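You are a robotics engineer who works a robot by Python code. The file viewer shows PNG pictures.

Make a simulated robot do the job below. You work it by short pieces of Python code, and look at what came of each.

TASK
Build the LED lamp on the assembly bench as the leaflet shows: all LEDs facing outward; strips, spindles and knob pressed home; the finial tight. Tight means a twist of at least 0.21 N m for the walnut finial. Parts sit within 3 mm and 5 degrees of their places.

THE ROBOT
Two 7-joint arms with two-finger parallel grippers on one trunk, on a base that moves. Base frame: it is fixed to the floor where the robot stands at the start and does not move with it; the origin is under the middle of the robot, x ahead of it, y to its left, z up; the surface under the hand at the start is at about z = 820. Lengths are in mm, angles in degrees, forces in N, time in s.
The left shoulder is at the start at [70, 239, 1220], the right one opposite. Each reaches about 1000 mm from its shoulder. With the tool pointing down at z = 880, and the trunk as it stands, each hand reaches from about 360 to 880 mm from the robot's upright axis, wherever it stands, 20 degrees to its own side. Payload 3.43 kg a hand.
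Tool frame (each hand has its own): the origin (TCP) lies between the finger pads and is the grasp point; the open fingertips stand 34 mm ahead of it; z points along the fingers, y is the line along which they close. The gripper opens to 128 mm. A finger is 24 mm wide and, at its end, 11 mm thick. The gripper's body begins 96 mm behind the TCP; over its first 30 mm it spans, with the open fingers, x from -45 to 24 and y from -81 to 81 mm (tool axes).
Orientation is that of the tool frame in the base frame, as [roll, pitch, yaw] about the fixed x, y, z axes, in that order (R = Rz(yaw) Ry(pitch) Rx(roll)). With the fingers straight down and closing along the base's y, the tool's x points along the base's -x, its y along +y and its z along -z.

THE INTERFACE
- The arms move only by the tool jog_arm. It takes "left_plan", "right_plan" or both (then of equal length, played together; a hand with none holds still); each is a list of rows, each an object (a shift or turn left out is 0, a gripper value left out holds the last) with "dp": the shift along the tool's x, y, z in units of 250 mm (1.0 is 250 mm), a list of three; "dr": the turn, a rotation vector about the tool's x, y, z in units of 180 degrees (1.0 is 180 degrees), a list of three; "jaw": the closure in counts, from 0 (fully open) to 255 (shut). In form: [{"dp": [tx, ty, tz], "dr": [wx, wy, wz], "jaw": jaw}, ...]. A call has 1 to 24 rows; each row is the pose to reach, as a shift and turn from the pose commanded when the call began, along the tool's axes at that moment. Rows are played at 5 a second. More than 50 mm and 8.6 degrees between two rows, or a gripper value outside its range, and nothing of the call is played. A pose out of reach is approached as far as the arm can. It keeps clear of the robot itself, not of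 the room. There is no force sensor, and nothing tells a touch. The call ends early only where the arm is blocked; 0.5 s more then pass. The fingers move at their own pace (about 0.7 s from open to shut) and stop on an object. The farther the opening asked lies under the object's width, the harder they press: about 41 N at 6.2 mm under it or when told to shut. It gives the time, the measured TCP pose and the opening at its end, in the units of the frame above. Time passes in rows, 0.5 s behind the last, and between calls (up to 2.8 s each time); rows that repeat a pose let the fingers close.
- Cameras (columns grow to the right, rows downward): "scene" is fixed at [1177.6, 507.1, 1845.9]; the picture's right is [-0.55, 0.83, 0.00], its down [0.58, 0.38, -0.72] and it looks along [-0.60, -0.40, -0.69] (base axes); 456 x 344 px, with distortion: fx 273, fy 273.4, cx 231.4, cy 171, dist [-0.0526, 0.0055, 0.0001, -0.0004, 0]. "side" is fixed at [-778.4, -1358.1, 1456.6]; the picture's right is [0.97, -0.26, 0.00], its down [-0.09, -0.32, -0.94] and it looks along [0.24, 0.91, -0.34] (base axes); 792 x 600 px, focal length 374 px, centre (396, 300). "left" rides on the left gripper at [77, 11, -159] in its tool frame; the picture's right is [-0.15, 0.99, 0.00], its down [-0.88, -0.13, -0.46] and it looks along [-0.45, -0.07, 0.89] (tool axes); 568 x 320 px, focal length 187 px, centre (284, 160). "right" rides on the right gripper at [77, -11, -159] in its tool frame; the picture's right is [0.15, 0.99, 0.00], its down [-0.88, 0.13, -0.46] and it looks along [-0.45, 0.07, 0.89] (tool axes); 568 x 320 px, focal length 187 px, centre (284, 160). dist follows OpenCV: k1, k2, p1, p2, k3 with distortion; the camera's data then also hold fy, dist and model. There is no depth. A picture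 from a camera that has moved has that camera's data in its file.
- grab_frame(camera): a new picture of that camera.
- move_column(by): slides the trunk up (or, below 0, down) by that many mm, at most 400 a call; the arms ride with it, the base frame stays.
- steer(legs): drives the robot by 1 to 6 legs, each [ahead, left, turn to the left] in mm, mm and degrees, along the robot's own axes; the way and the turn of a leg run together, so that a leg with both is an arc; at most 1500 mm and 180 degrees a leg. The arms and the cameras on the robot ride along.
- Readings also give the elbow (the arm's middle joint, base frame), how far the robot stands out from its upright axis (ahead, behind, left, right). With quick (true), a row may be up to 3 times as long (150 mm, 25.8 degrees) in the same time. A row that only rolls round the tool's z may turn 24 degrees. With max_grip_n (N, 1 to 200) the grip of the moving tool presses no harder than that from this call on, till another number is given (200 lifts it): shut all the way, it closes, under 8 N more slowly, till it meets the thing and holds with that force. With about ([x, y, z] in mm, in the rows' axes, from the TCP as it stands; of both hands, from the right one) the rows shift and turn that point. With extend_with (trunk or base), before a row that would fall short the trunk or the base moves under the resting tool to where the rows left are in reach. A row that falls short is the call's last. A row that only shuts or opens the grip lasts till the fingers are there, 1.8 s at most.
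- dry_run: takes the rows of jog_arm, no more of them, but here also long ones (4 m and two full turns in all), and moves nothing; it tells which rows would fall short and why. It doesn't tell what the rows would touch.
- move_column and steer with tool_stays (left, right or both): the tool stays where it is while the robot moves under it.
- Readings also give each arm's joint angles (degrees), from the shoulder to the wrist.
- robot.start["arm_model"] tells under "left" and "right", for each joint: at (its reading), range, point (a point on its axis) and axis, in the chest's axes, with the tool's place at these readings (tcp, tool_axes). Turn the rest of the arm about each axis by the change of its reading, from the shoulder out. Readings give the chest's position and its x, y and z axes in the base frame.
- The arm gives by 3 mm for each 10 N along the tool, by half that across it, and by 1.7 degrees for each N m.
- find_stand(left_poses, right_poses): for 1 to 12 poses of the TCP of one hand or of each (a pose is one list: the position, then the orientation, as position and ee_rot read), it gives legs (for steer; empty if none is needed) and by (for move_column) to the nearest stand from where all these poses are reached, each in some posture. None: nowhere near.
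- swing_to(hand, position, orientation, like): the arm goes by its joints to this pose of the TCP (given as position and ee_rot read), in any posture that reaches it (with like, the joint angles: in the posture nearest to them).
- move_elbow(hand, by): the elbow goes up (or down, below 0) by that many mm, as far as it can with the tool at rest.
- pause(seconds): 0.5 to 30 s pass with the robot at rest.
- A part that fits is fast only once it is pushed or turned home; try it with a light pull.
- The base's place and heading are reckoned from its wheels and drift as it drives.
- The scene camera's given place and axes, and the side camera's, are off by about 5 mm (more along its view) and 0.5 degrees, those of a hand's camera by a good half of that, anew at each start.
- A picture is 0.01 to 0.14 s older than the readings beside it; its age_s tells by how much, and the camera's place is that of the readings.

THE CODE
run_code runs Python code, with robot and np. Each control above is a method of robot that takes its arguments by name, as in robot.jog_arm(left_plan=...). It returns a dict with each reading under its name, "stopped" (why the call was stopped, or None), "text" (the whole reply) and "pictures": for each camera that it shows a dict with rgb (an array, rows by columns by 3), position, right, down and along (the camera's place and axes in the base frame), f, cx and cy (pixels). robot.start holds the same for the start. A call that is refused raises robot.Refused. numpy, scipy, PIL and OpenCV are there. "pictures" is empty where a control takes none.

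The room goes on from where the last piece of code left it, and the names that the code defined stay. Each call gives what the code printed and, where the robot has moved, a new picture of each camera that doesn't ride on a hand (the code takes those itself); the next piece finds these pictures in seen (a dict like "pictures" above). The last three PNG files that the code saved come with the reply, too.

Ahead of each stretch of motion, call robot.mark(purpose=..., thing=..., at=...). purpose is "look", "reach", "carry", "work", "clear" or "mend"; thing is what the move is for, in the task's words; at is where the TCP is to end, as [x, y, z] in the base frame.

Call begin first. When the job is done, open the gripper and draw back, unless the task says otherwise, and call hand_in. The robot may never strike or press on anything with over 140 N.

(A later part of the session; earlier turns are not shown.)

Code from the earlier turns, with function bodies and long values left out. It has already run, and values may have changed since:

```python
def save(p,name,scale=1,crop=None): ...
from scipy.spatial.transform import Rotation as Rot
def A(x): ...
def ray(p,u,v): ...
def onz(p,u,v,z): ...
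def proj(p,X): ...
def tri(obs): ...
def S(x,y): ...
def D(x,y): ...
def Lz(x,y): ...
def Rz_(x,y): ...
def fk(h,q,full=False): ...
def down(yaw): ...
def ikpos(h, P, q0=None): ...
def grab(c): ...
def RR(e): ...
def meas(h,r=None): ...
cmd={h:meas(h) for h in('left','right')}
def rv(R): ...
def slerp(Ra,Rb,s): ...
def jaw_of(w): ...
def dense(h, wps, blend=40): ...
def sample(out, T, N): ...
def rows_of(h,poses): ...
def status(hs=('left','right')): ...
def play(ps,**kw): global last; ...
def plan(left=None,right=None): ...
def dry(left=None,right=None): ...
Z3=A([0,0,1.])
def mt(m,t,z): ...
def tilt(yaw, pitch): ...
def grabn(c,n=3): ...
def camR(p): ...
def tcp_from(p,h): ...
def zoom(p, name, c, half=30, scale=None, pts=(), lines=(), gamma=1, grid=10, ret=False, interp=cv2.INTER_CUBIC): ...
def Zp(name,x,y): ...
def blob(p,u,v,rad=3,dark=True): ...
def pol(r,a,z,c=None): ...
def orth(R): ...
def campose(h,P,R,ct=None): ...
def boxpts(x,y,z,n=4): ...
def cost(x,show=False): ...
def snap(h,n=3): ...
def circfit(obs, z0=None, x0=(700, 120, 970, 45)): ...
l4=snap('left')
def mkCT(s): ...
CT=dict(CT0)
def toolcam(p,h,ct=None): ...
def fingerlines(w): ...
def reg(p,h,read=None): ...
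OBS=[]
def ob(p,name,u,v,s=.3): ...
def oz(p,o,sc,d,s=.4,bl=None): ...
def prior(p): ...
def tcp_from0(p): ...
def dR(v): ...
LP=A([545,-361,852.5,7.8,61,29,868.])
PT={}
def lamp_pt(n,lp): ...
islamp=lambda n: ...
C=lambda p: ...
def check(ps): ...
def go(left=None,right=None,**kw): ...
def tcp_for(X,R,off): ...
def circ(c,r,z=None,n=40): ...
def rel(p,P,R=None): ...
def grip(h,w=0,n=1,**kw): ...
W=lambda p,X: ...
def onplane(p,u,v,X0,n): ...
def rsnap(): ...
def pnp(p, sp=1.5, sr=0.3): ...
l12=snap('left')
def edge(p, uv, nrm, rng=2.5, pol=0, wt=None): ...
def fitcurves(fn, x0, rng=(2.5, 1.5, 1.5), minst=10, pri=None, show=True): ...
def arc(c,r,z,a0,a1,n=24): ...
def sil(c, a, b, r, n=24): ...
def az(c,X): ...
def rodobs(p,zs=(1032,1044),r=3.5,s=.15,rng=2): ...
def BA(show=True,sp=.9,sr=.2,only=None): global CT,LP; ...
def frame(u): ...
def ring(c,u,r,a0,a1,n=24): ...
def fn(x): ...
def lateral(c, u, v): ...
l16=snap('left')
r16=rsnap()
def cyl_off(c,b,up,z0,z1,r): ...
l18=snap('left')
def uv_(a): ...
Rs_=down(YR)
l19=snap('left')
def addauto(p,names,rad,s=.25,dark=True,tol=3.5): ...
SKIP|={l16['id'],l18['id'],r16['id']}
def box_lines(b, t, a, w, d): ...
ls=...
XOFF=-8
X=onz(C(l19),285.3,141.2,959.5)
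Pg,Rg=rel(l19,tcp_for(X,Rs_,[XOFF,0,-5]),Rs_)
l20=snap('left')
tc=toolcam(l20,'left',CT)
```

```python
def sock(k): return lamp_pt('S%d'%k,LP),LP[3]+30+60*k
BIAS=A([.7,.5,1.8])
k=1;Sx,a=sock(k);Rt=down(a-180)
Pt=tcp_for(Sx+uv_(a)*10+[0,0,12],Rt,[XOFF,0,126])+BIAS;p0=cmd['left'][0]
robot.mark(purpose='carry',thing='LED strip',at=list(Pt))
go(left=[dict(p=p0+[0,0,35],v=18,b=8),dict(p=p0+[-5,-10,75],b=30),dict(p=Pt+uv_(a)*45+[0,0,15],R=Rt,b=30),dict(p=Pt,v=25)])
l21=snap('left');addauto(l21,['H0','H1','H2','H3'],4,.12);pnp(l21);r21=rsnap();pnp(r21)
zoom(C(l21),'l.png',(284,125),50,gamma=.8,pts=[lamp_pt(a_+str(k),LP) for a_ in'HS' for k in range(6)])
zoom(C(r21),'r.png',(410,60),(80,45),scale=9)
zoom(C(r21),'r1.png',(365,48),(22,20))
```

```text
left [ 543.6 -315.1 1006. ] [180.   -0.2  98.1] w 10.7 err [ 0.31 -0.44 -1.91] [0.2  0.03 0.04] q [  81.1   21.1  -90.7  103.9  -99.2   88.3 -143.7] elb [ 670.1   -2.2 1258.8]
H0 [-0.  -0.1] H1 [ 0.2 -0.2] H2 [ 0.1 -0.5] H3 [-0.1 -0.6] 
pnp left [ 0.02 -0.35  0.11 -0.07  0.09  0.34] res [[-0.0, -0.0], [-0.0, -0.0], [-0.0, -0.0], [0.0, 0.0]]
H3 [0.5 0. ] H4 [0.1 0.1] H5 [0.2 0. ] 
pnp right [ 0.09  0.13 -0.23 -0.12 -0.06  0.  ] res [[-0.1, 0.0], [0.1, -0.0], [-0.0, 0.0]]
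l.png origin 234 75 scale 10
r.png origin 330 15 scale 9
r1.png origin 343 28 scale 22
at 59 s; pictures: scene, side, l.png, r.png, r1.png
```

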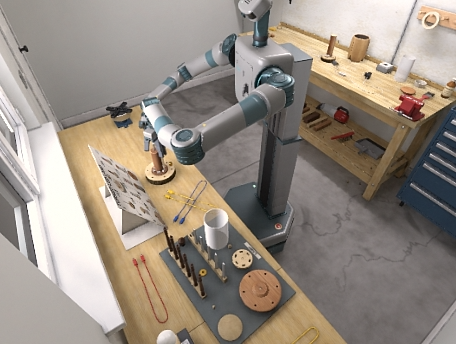

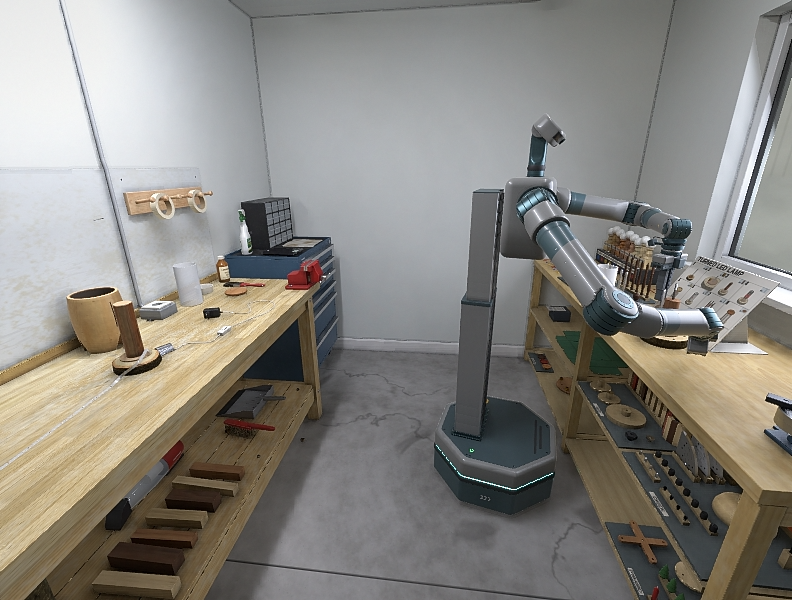

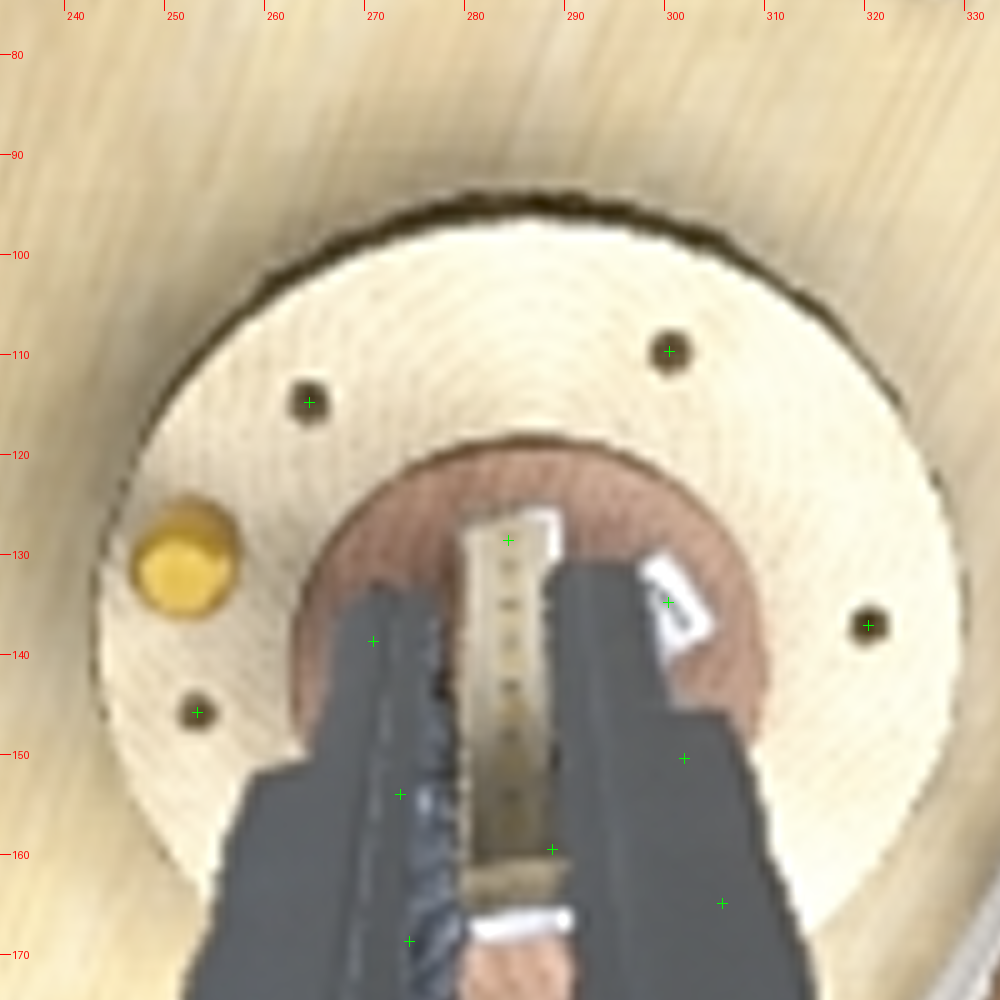

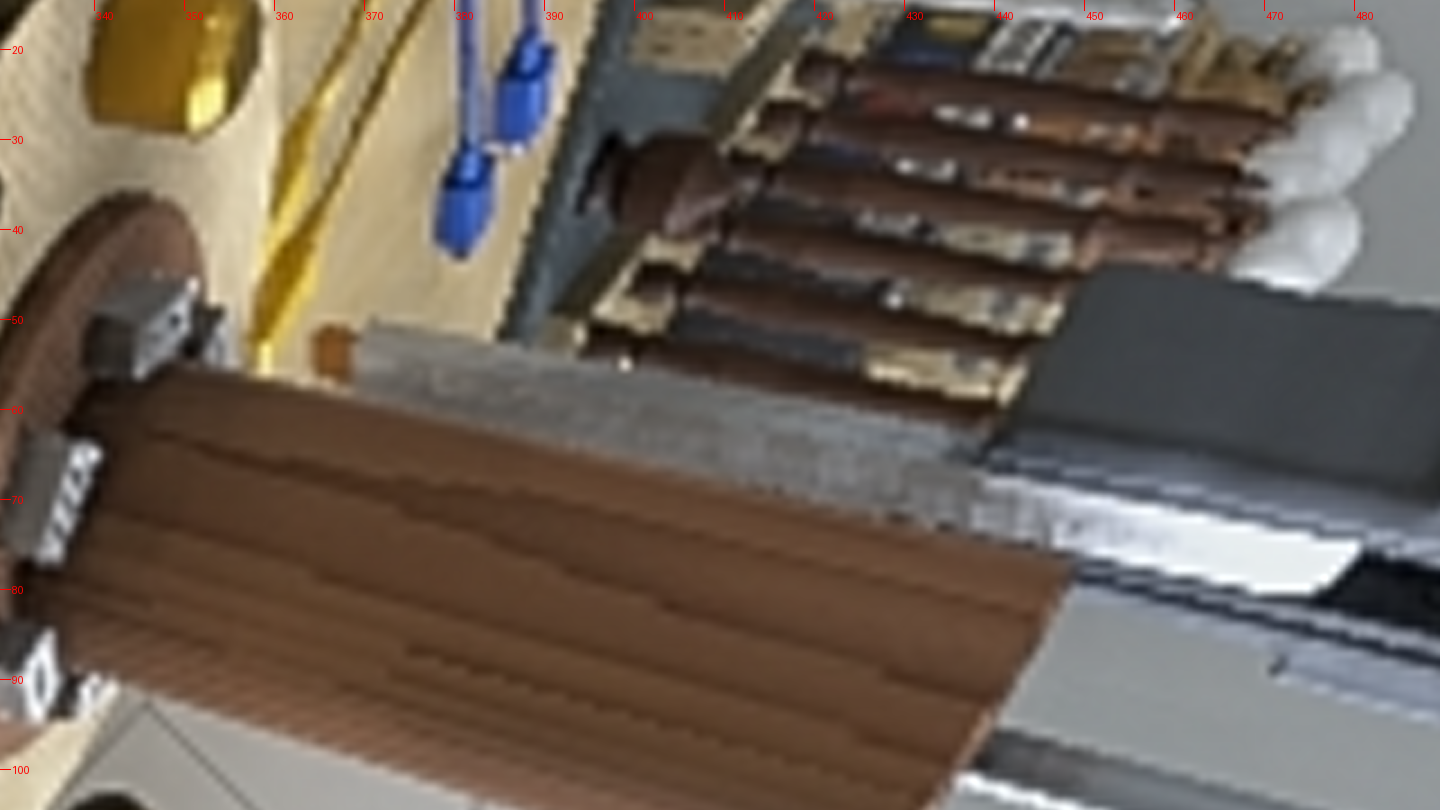

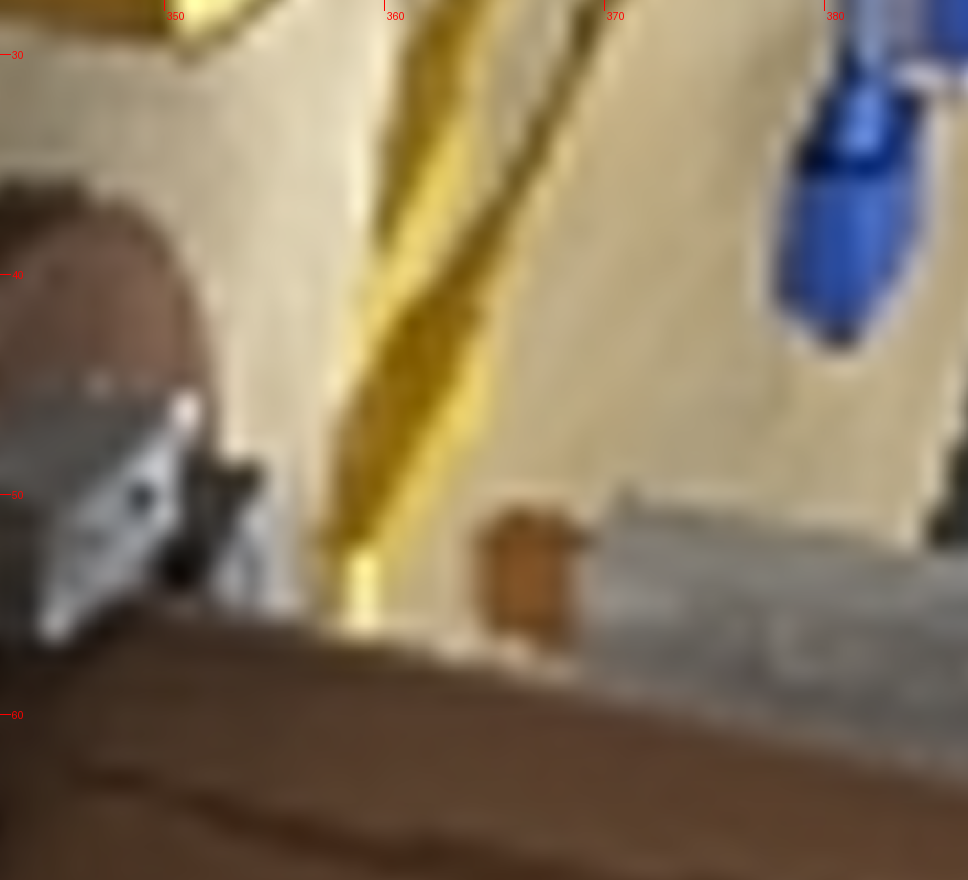

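```python
SKIP|={l20['id']}
BA('short')
P,R=l21['T']
def plane_y(p,u,v,y=0,l=None):
    l=l21 if l is None else l
    P,R=l['T'];return R.T@(onplane(C(p),u,v,P+R@A([0,y,0]),R[:,1])-P)
for n,xy,y in[('tab end c',(478,575),0),('tab root c',(578,585),0),('tab corner outer',(510,505),-4),('body corner',(625,492),-5.5),('body edge',(920,550),-5.5)]:
    print(n,plane_y(r21,*Zp('r1.png',*xy)[1:],y))
for n,xy,y in[('front edge',(700,370),-5.5),('front edge',(950,422),-5.5),('tip',(1345,555),-5.5),('tip2',(1310,590),5.5),('back edge',(1100,560),5.5),('back edge',(1250,590),5.5)]:
    print(n,plane_y(r21,*Zp('r.png',*xy)[1:],y))
print('cam in tool',R.T@(C(r21)['position']-P))
tc=toolcam(l21,'left',CT)
for z in(112,116,120): print(z,onz(tc,283.6,126.4,z))
print('top',onz(tc,285.3,166.9,-5.5),onz(tc,285.1,160.6,1))
zoom(tc,'l.png',(284,130),14,gamma=1.5)
```

```text
cost 85.3615532720092 423
he [ 0.76 -1.18 -0.75 -0.15  0.43 -0.03  0.19  1.34  3.23 -0.16  0.22  0.36] 
 sd [0.4  0.39 0.5  0.1  0.09 0.07 0.55 0.48 0.72 0.11 0.11 0.09]
lamp [ 549.22 -361.75  853.26    8.04   60.79   29.06  868.12] [0.45 0.32 0.45 0.08 0.08 0.15 0.5 ]
30 left [-0.58 -0.72 -0.36 -0.01  0.11  0.02] rms 0.28 []
31 right [ 0.25  0.29  0.19  0.02 -0.06  0.13] rms 0.11 []
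33 left [ 0.02 -0.33  0.11 -0.06  0.06  0.26] rms 0.04 []
34 right [ 0.04  0.03 -0.23 -0.08 -0.03  0.01] rms 0.07 []
tab end c [-11.91  -0.   126.65]
tab root c [-11.12  -0.   120.42]
tab corner outer [ -9.8   -4.   125.67]
body corner [ -8.52  -5.5  118.92]
body edge [ -8.29  -5.5  100.73]
front edge [-6.14 -5.5  72.78]
front edge [-6.22 -5.5  41.24]
tip [-12.63  -5.5   -4.65]
tip2 [-10.19   5.5   -5.05]
back edge [-12.51   5.5   17.09]
back edge [-11.95   5.5    0.61]
cam in tool [-193.7  -256.4    35.29]
112 [ -5.63  -0.95 112.  ]
116 [ -6.85  -1.11 116.  ]
120 [ -8.08  -1.27 120.  ]
top [-8.89 -0.34 -5.5 ] [-5.57  0.01  1.  ]
l.png origin 270 116 scale 35
at 59 s; pictures: l.png
```

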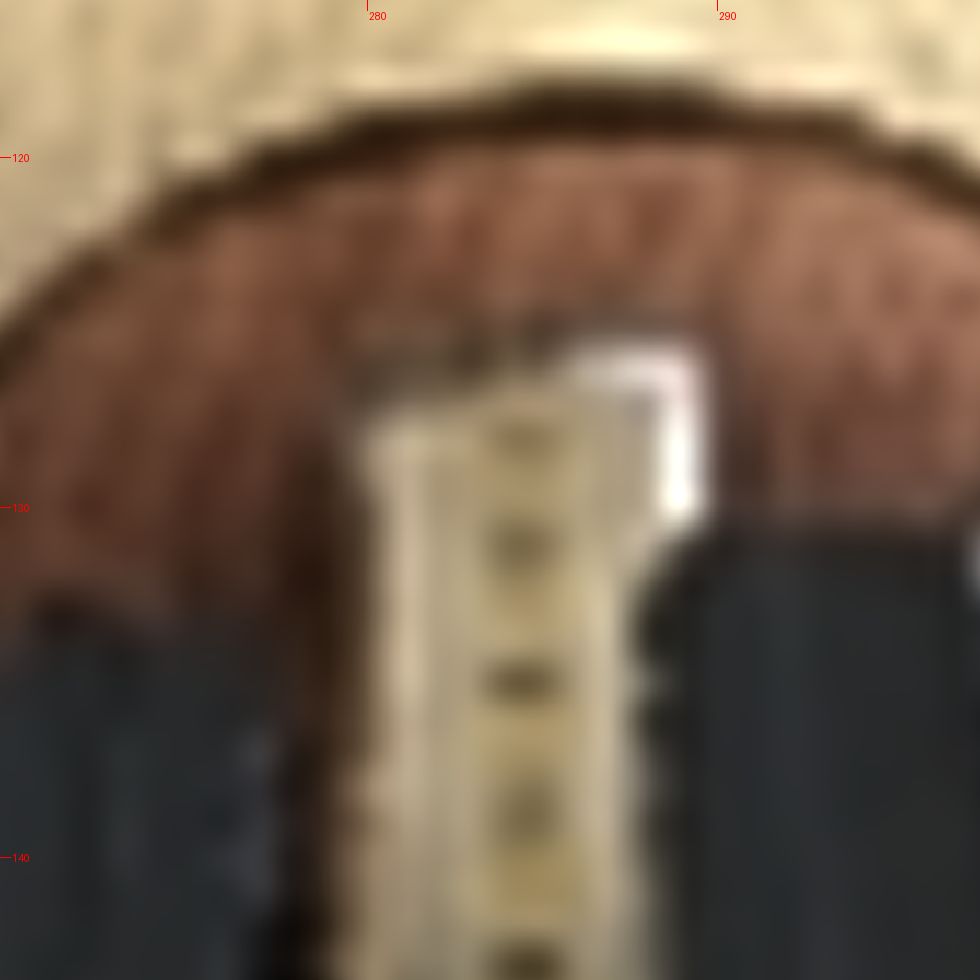

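```python
def ledline(p,v0=129,v1=158,u0=284.4):
    im=p['rgb'].astype(float);out=[]
    for v in range(v0,v1):
        g=im[v,:,2];uu=np.arange(281,289);w=g[uu];bg=np.interp(uu,[281.5,287],[g[281:283].mean(),g[286:288].mean()])
        d=np.clip(bg-w,0,None)*(abs(uu-u0)<2.6)
        if d.max()>8: out.append((v,(d*uu).sum()/d.sum(),d.max()))
    return A(out)
o=ledline(l21);print(o[:,:2].T)
Y=A([onplane(tc,u,v,[-6.5,0,0],A([1.,0,0])) for v,u,_ in o]);print(np.polyfit(Y[:,2],Y[:,1],1,w=o[:,2]),Y[:,1:].T)
def strip_model(x,zb=120,w=12,d=5.6):
    b=A([x[0],x[1],zb]);t=A([x[2],x[3],-5]);at=lambda z,i,j:t+(b-t)*(z+5)/(zb+5)+A([i*d/2,j*w/2,0])
    return at
def fn(x):
    at=strip_model([x[0],x[1],x[2],0],x[3],x[4],x[5]);cl,cr=C(l21),C(r21);Wl=lambda X:W(l21,X)
    ln=lambda a,b,n=16:Wl(np.linspace(a,b,n))
    return [(cl,ln(at(50,1,-1),at(116,1,-1))),(cl,ln(at(x[3],1,-.8),at(x[3],1,0),5)),(cr,ln(at(45,1,-1),at(116,1,-1),40)),(cr,ln(at(2,-1,1),at(16,-1,1),8))]
x=fitcurves(fn,[-11,-.4,-8.6,120,12,5.6],rng=(1.5,1.2),pri=[3,.4,1,.5,.3,.5])
at=strip_model([x[0],x[1],x[2],0],x[3],x[4],x[5])
ls=[W(l21,[at(0,i,j),at(x[3],i,j)]) for i in(1,-1) for j in(1,-1)]+[W(l21,[at(x[3],*q) for q in((1,1),(1,-1),(-1,-1),(-1,1),(1,1))])]
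tab=W(l21,[at(120,0,-.7),at(127,0,-.7),at(127,0,.7),at(120,0,.7)])
Sx,a=sock(1);s_=uv_(a+90)
def sock_lines(k,L=8.5,D=4.7):
    Sx,a=sock(k);s_=uv_(a+90);n=uv_(a);return [[Sx+s_*i*L+n*j*D for i,j in((1,1),(1,-1),(-1,-1),(-1,1),(1,1))],[Sx-s_*5,Sx+s_*5]]
zoom(C(r21),'r1.png',(368,53),(26,14),scale=26,lines=ls+[tab]+sock_lines(1)+sock_lines(2))
zoom(C(r21),'r.png',(430,65),(60,25),scale=12,lines=ls+[tab])
zoom(C(l18),'l.png',(284,112),26,lines=sum([sock_lines(k) for k in range(4)],[]),gamma=1.5)
```

```text
[[129.   130.   131.   132.   133.   134.   135.   136.   137.   138.   139.   140.   141.   142.   143.   144.   145.   146.   147.   148.   149.   150.   151.
  154.   155.   156.  ]
 [283.91 283.88 284.28 284.2  284.32 284.21 284.32 284.45 284.39 284.41 284.55 284.67 284.83 284.41 284.6  284.69 285.02 284.78 284.67 284.44 284.56 284.6  284.53
  284.6  284.45 284.62]]
[-0.   -0.08] [[ -0.67  -0.73  -0.2   -0.34  -0.22  -0.39  -0.28  -0.13  -0.25  -0.25  -0.1    0.01   0.18  -0.36  -0.17  -0.09   0.27  -0.04  -0.19  -0.48  -0.37  -0.36  -0.45
   -0.45  -0.63  -0.47]
 [102.1   97.55  92.88  88.64  84.4   80.41  76.41  72.51  68.81  65.17  61.57  58.08  54.66  51.58  48.31  45.17  42.    39.14  36.3   33.57  30.77  28.06  25.46
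   17.89  15.53  13.12]]
fit [-11.81  -0.44  -8.52 120.3   12.11   5.54] [(16, 0.16, 0.25), (5, 0.29, 0.21), (40, 0.05, 0.3), (8, -0.02, 0.16)]
r1.png origin 342 39 scale 26
r.png origin 370 40 scale 12
l.png origin 258 86 scale 19
at 59 s; pictures: r1.png, r.png, l.png
```

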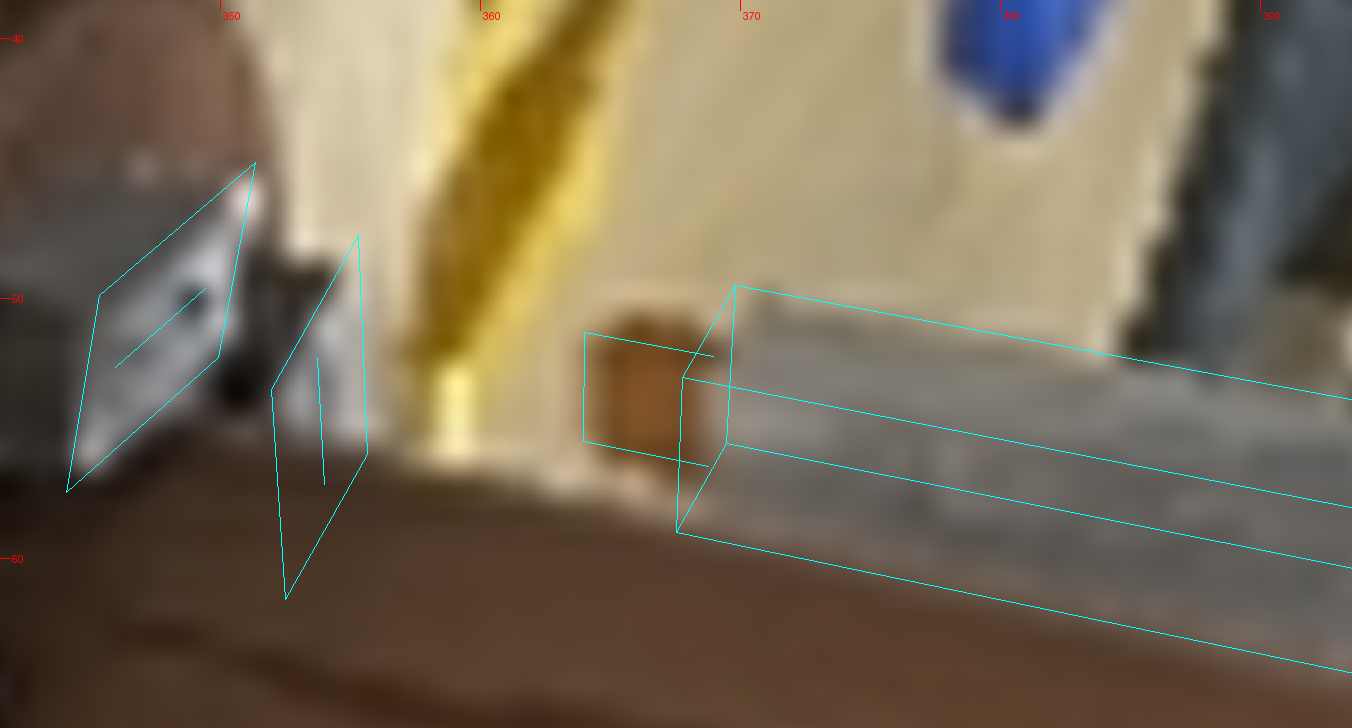

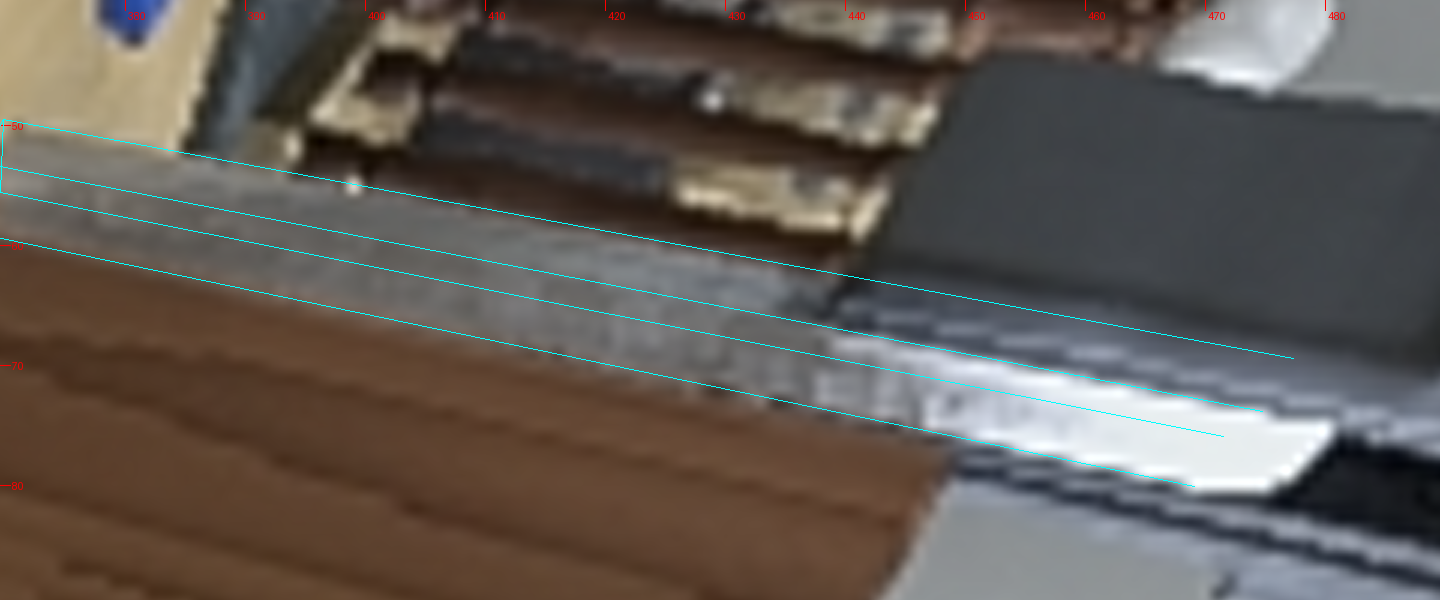

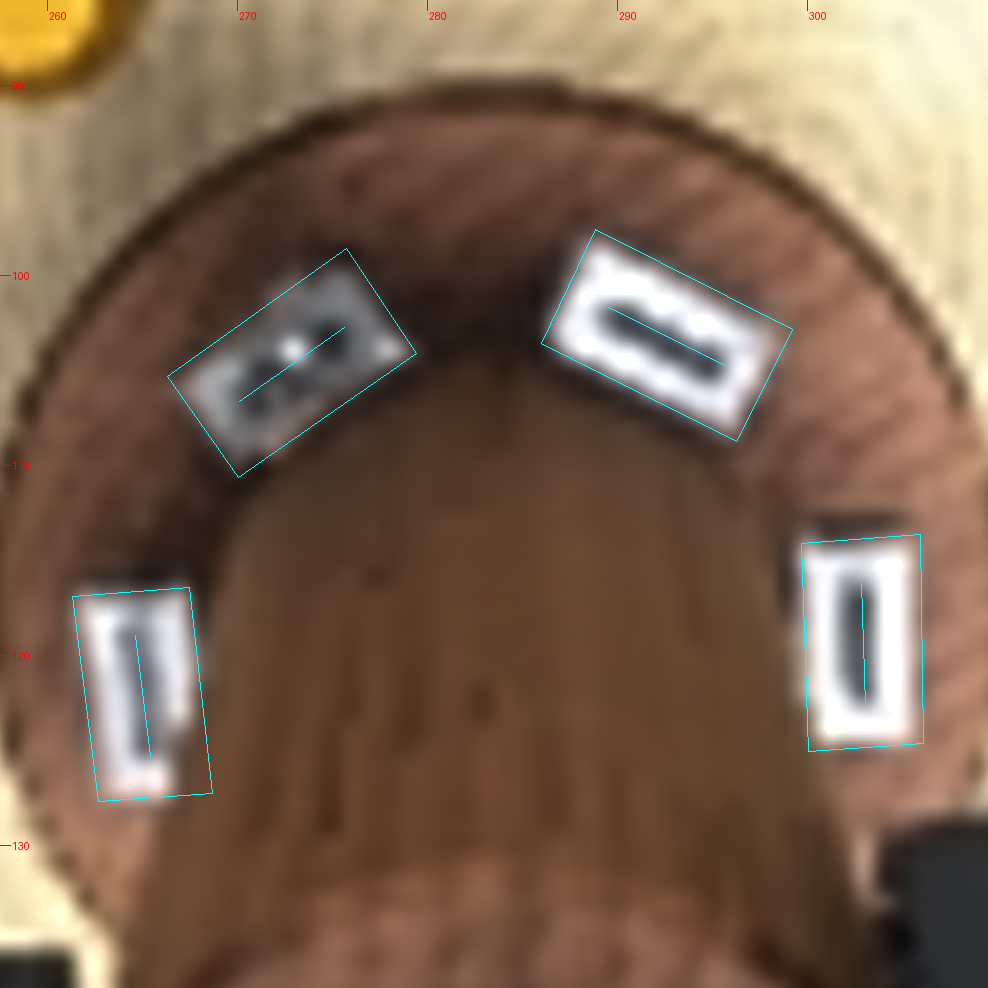

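```python
l18['cmd']=None;SKIP-={l18['id']}
oz(l18,(258,86),19,dict(S2=(291,369),S1=(661,346),S0=(858,642),S3=(137,692)),.15)
OBS[:]=[(o[:4]+(max(o[4],.6),) if o[1][0]=='S' and islamp(o[1]) and o[0]!=l18['id'] else o) for o in OBS]
BA('short')
def upright(a,axis_t):
    # hand orientation with the camera toward azimuth a and the held part's axis (tool frame, pointing down) vertical
    u=A(axis_t)/np.linalg.norm(axis_t);v=np.cross(u,Z3);return down(a-180)@Rot.from_rotvec(v).as_matrix()
tab_t=A([-11.65,-.45,126.5]);ax_t=A([-3.2,-.3,125])
Sx,a=sock(1);Rt=upright(a,ax_t);print(Rt@ax_t)
Pg,Rg=rel(l21,tcp_for(Sx+[0,0,3],Rt,tab_t),Rt)
robot.mark(purpose='carry',thing='LED strip',at=list(Pg))
go(left=[dict(p=Pg+[0,0,4],R=Rg,v=6,b=2),dict(p=Pg,v=4)])
l22=snap('left');addauto(l22,['H0','H1','H2','H3'],4,.12);pnp(l22);r22=rsnap();pnp(r22)
def report(l,k,tab_t,ax_t):
    Sx,a=sock(k);d=W(l,tab_t)-Sx;u=-l['T'][1]@ax_t/np.linalg.norm(ax_t)
    print('tab-slot radial %.2f tangential %.2f z %.2f | lean out %.2f side %.2f | yaw %.2f'%(d@uv_(a),d@uv_(a+90),d[2],np.degrees(u@uv_(a)),np.degrees(u@uv_(a+90)),(np.degrees(np.arctan2(*l['T'][1][1::-1,0]))-a+180)%360-180));return d
d=report(l22,1,tab_t,ax_t)
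def tab_lines(l,tab_t,ax_t):
    u=ax_t/np.linalg.norm(ax_t);b=tab_t-u*6.3
    return [W(l,[b+[0,-4.7,0],tab_t+[0,-4.7,0],tab_t+[0,4.7,0],b+[0,4.7,0]])]+[W(l,[b+[i*2.8,j*6,0],b+[i*2.8,j*6,0]-u*120]) for i in(1,-1) for j in(1,-1)]
zoom(C(r22),'r1.png',(362,53),(26,14),scale=26,lines=tab_lines(l22,tab_t,ax_t)+sock_lines(1,8,4.3))
zoom(C(l22),'l.png',(284,130),14,lines=sock_lines(1,8,4.3),gamma=1.5)
```

```text
cost 89.03402204931385 437
he [ 0.82 -1.14 -0.77 -0.17  0.43 -0.05  0.25  1.34  3.21 -0.18  0.21  0.37] 
 sd [0.4  0.38 0.5  0.09 0.09 0.07 0.55 0.48 0.7  0.11 0.11 0.09]
lamp [ 549.23 -361.81  853.27    8.02   60.79   28.84  868.12] [0.43 0.32 0.44 0.08 0.08 0.12 0.51]
30 left [-0.58 -0.74 -0.39 -0.    0.11  0.01] rms 0.28 []
31 right [ 0.25  0.28  0.18  0.02 -0.06  0.13] rms 0.11 []
33 left [ 0.05 -0.36  0.1  -0.06  0.06  0.24] rms 0.03 []
34 right [ 0.04  0.02 -0.23 -0.08 -0.03  0.01] rms 0.07 []
[   0.     -0.   -125.04]
left [ 544.3 -323.9  996. ] [-180.    -1.5   97.6] w 10.7 err [ 0.83  0.15 -2.48] [ 0.13  0.19 -0.2 ] q [  80.6   19.4  -91.4  101.1  -99.    88.5 -145.2] elb [ 667.9  -14.5 1254.8]
H0 [0.2 0.4] H1 [0.4 0.5] H2 [0.6 0.2] H3 [0.3 0.2] 
pnp left [-0.6   0.57  0.78  0.09  0.02  0.25] res [[0.0, 0.0], [0.0, -0.1], [-0.1, 0.0], [0.0, -0.0]]
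H3 [0.5 0.1] H4 [0.1 0.1] H5 [0.1 0.1] 
pnp right [ 0.03  0.1  -0.24 -0.12 -0.09  0.04] res [[-0.1, -0.0], [0.1, -0.0], [0.0, 0.0]]
tab-slot radial 1.30 tangential 0.71 z 3.12 | lean out -0.10 side -0.09 | yaw -0.10
r1.png origin 336 39 scale 26
l.png origin 270 116 scale 35
at 60 s; pictures: scene, side, r1.png, l.png
```

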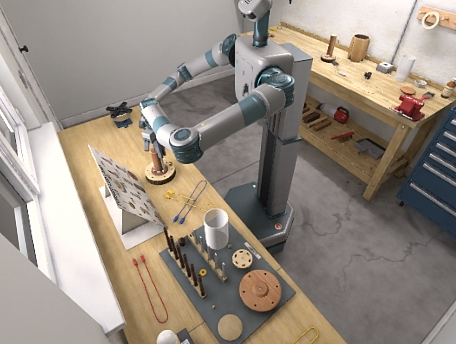

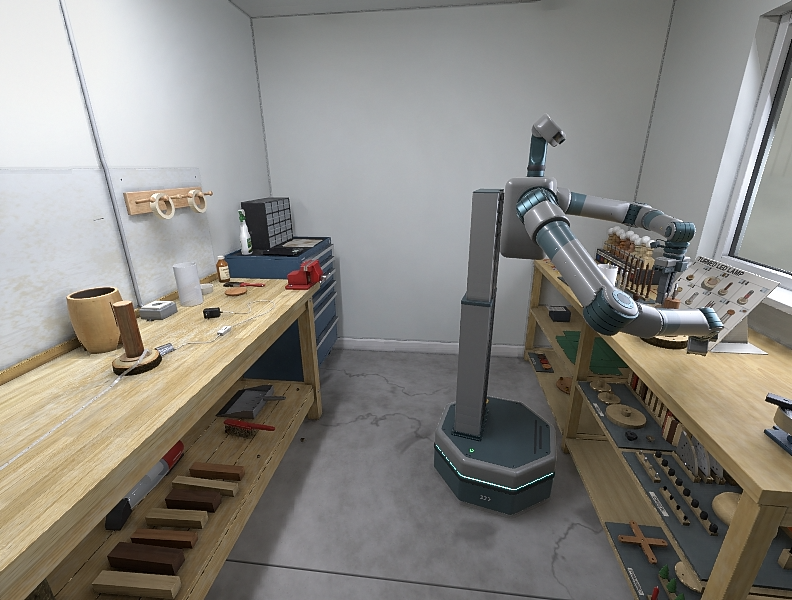

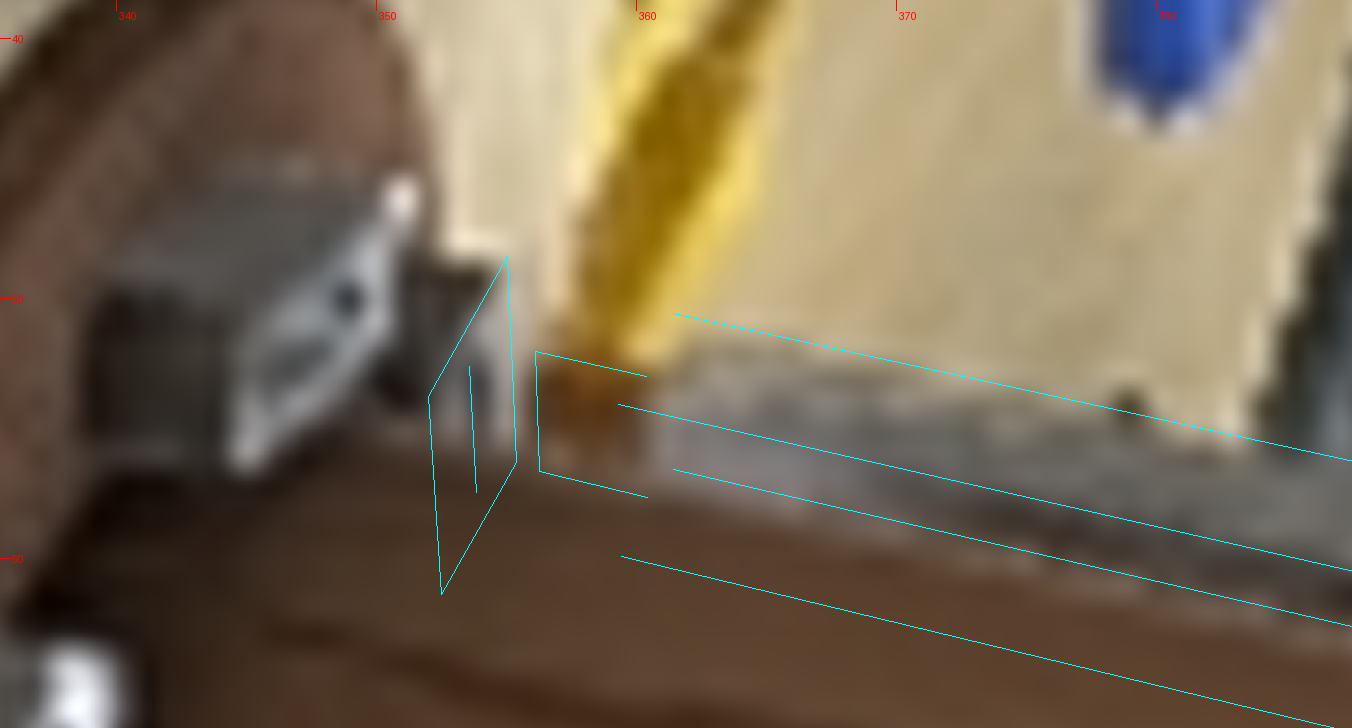

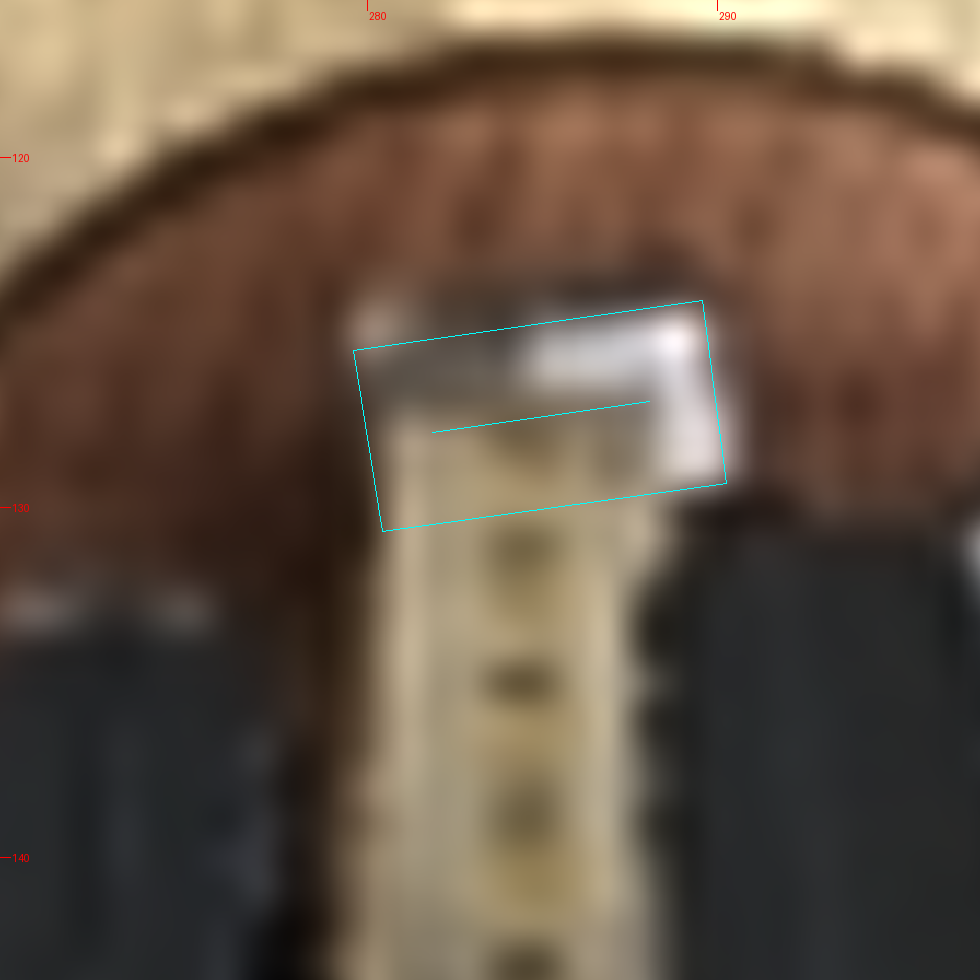

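```python
p0=cmd['left'][0]-uv_(a)*1.1-uv_(a+90)*.7;R0=cmd['left'][1]
robot.mark(purpose='work',thing='LED strip',at=list(p0-[0,0,10]))
play({'left':[(p0-[0,0,dz],R0,255) for dz in(.5,1.5,3,5,7)]})
l23=snap('left');addauto(l23,['H0','H1','H2','H3'],4,.12);pnp(l23);r23=rsnap();pnp(r23)
d=report(l23,1,tab_t,ax_t)
zoom(C(r23),'r1.png',(362,53),(26,14),scale=26,lines=tab_lines(l23,tab_t,ax_t)+sock_lines(1,8,4.3))
zoom(C(l23),'l.png',(284,130),14,lines=sock_lines(1,8,4.3),gamma=1.5)
```

```text
left [ 543.7 -326.6  990.5] [179.9  -1.5  97.6] w 10.7 err [-0.61 -1.56 -0.98] [ 0.15  0.09 -0.2 ] q [  80.1   19.1  -91.7  100.5  -99.5   88.1 -145.4] elb [ 664.8  -14.8 1251.2]
H0 [0.4 0.3] H1 [0.5 0.3] H2 [0.7 0.1] H3 [0.5 0.1] 
pnp left [-0.77  0.3   0.5   0.08  0.05  0.17] res [[0.0, 0.0], [0.0, -0.0], [-0.1, 0.1], [0.0, -0.0]]
H3 [ 0.4 -0. ] H4 [0.1 0.1] H5 [ 0.2 -0. ] 
pnp right [ 0.05  0.13 -0.2  -0.12 -0.07 -0.02] res [[-0.1, 0.0], [0.1, -0.0], [-0.0, 0.1]]
tab-slot radial -0.25 tangential 0.66 z -3.06 | lean out -0.11 side -0.05 | yaw -0.19
r1.png origin 336 39 scale 26
l.png origin 270 116 scale 35
at 61 s; pictures: scene, side, r1.png, l.png
```

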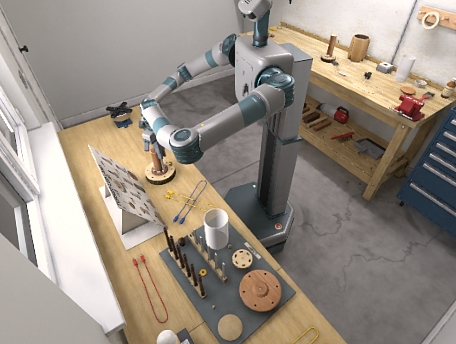

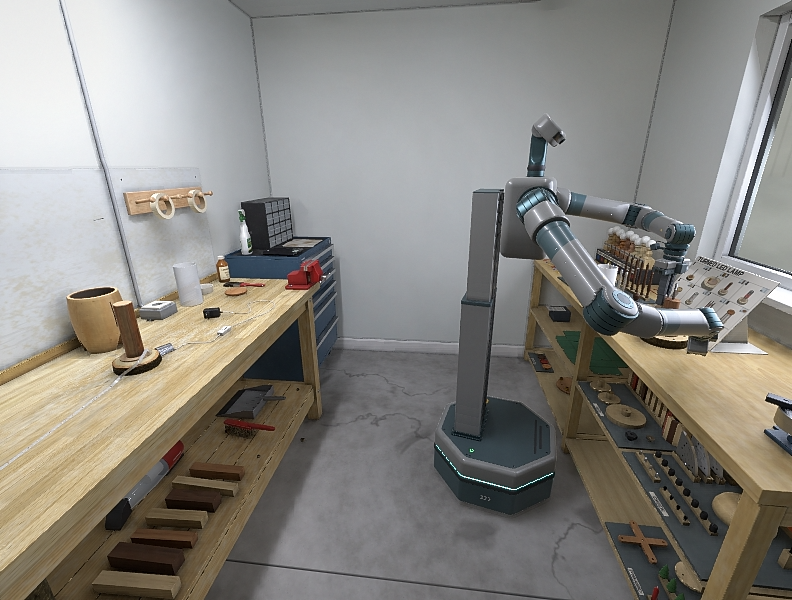

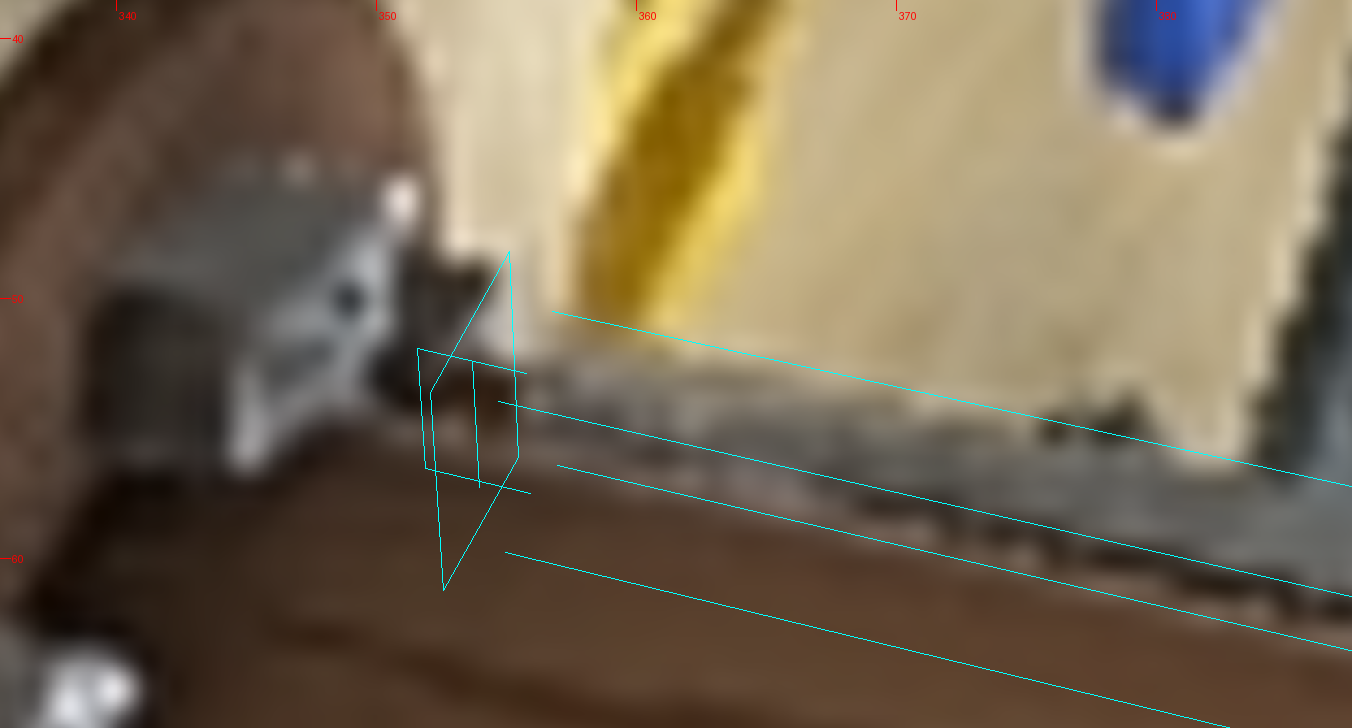

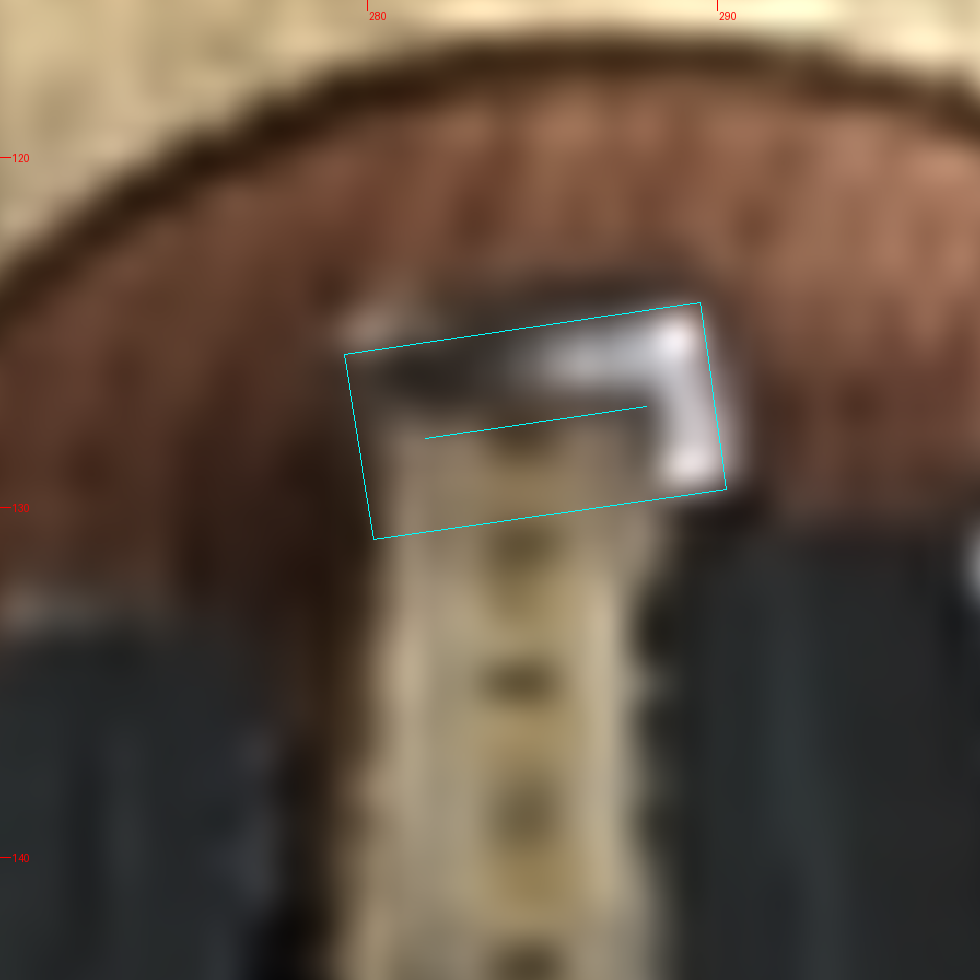

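```python
p0=cmd['left'][0]-uv_(a+90)*.3;R0=cmd['left'][1]
play({'left':[(p0-[0,0,dz],R0,255) for dz in(2.5,5,7.5,9.5)]})
l24=snap('left');addauto(l24,['H0','H1','H2','H3'],4,.12);pnp(l24);r24=rsnap();pnp(r24)
d=report(l24,1,tab_t,ax_t)
zoom(C(r24),'r1.png',(362,53),(26,14),scale=26,lines=tab_lines(l24,tab_t,ax_t)[:1]+sock_lines(1,8,4.3))
zoom(C(l24),'l.png',(284,146),28,lines=sock_lines(1,8,4.3),gamma=1.)
zoom(C(l23),'l1.png',(284,146),28,lines=sock_lines(1,8,4.3),gamma=1.)
```

```text
left [ 543.1 -326.   987.2] [179.9  -1.3  97.7] w 10.7 err [-1.51 -1.    5.22] [-0.05  0.06 -0.1 ] q [  79.8   19.2  -91.8  100.3  -99.9   87.7 -145.6] elb [ 667.1  -10.7 1251.1]
H0 [0.  0.1] H1 [0.3 0.2] H2 [0.5 0.1] H3 [ 0.4 -0.3] 
pnp left [-0.28  0.63  1.68 -0.05  0.11  0.15] res [[0.0, -0.0], [-0.0, 0.0], [-0.0, -0.1], [-0.0, 0.1]]
H3 [-0.2  0.3] H4 [-0.2  0.1] H5 [-0.4  0.3] 
pnp right [ 0.11  0.12  0.18  0.01 -0.1   0.17] res [[-0.0, -0.0], [-0.1, 0.1], [0.1, -0.1]]
tab-slot radial -0.29 tangential 0.37 z -7.37 | lean out 0.15 side -0.15 | yaw -0.18
r1.png origin 336 39 scale 26
l.png origin 256 118 scale 17
l1.png origin 256 118 scale 17
at 62 s; pictures: scene, side, r1.png, l.png, l1.png
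```

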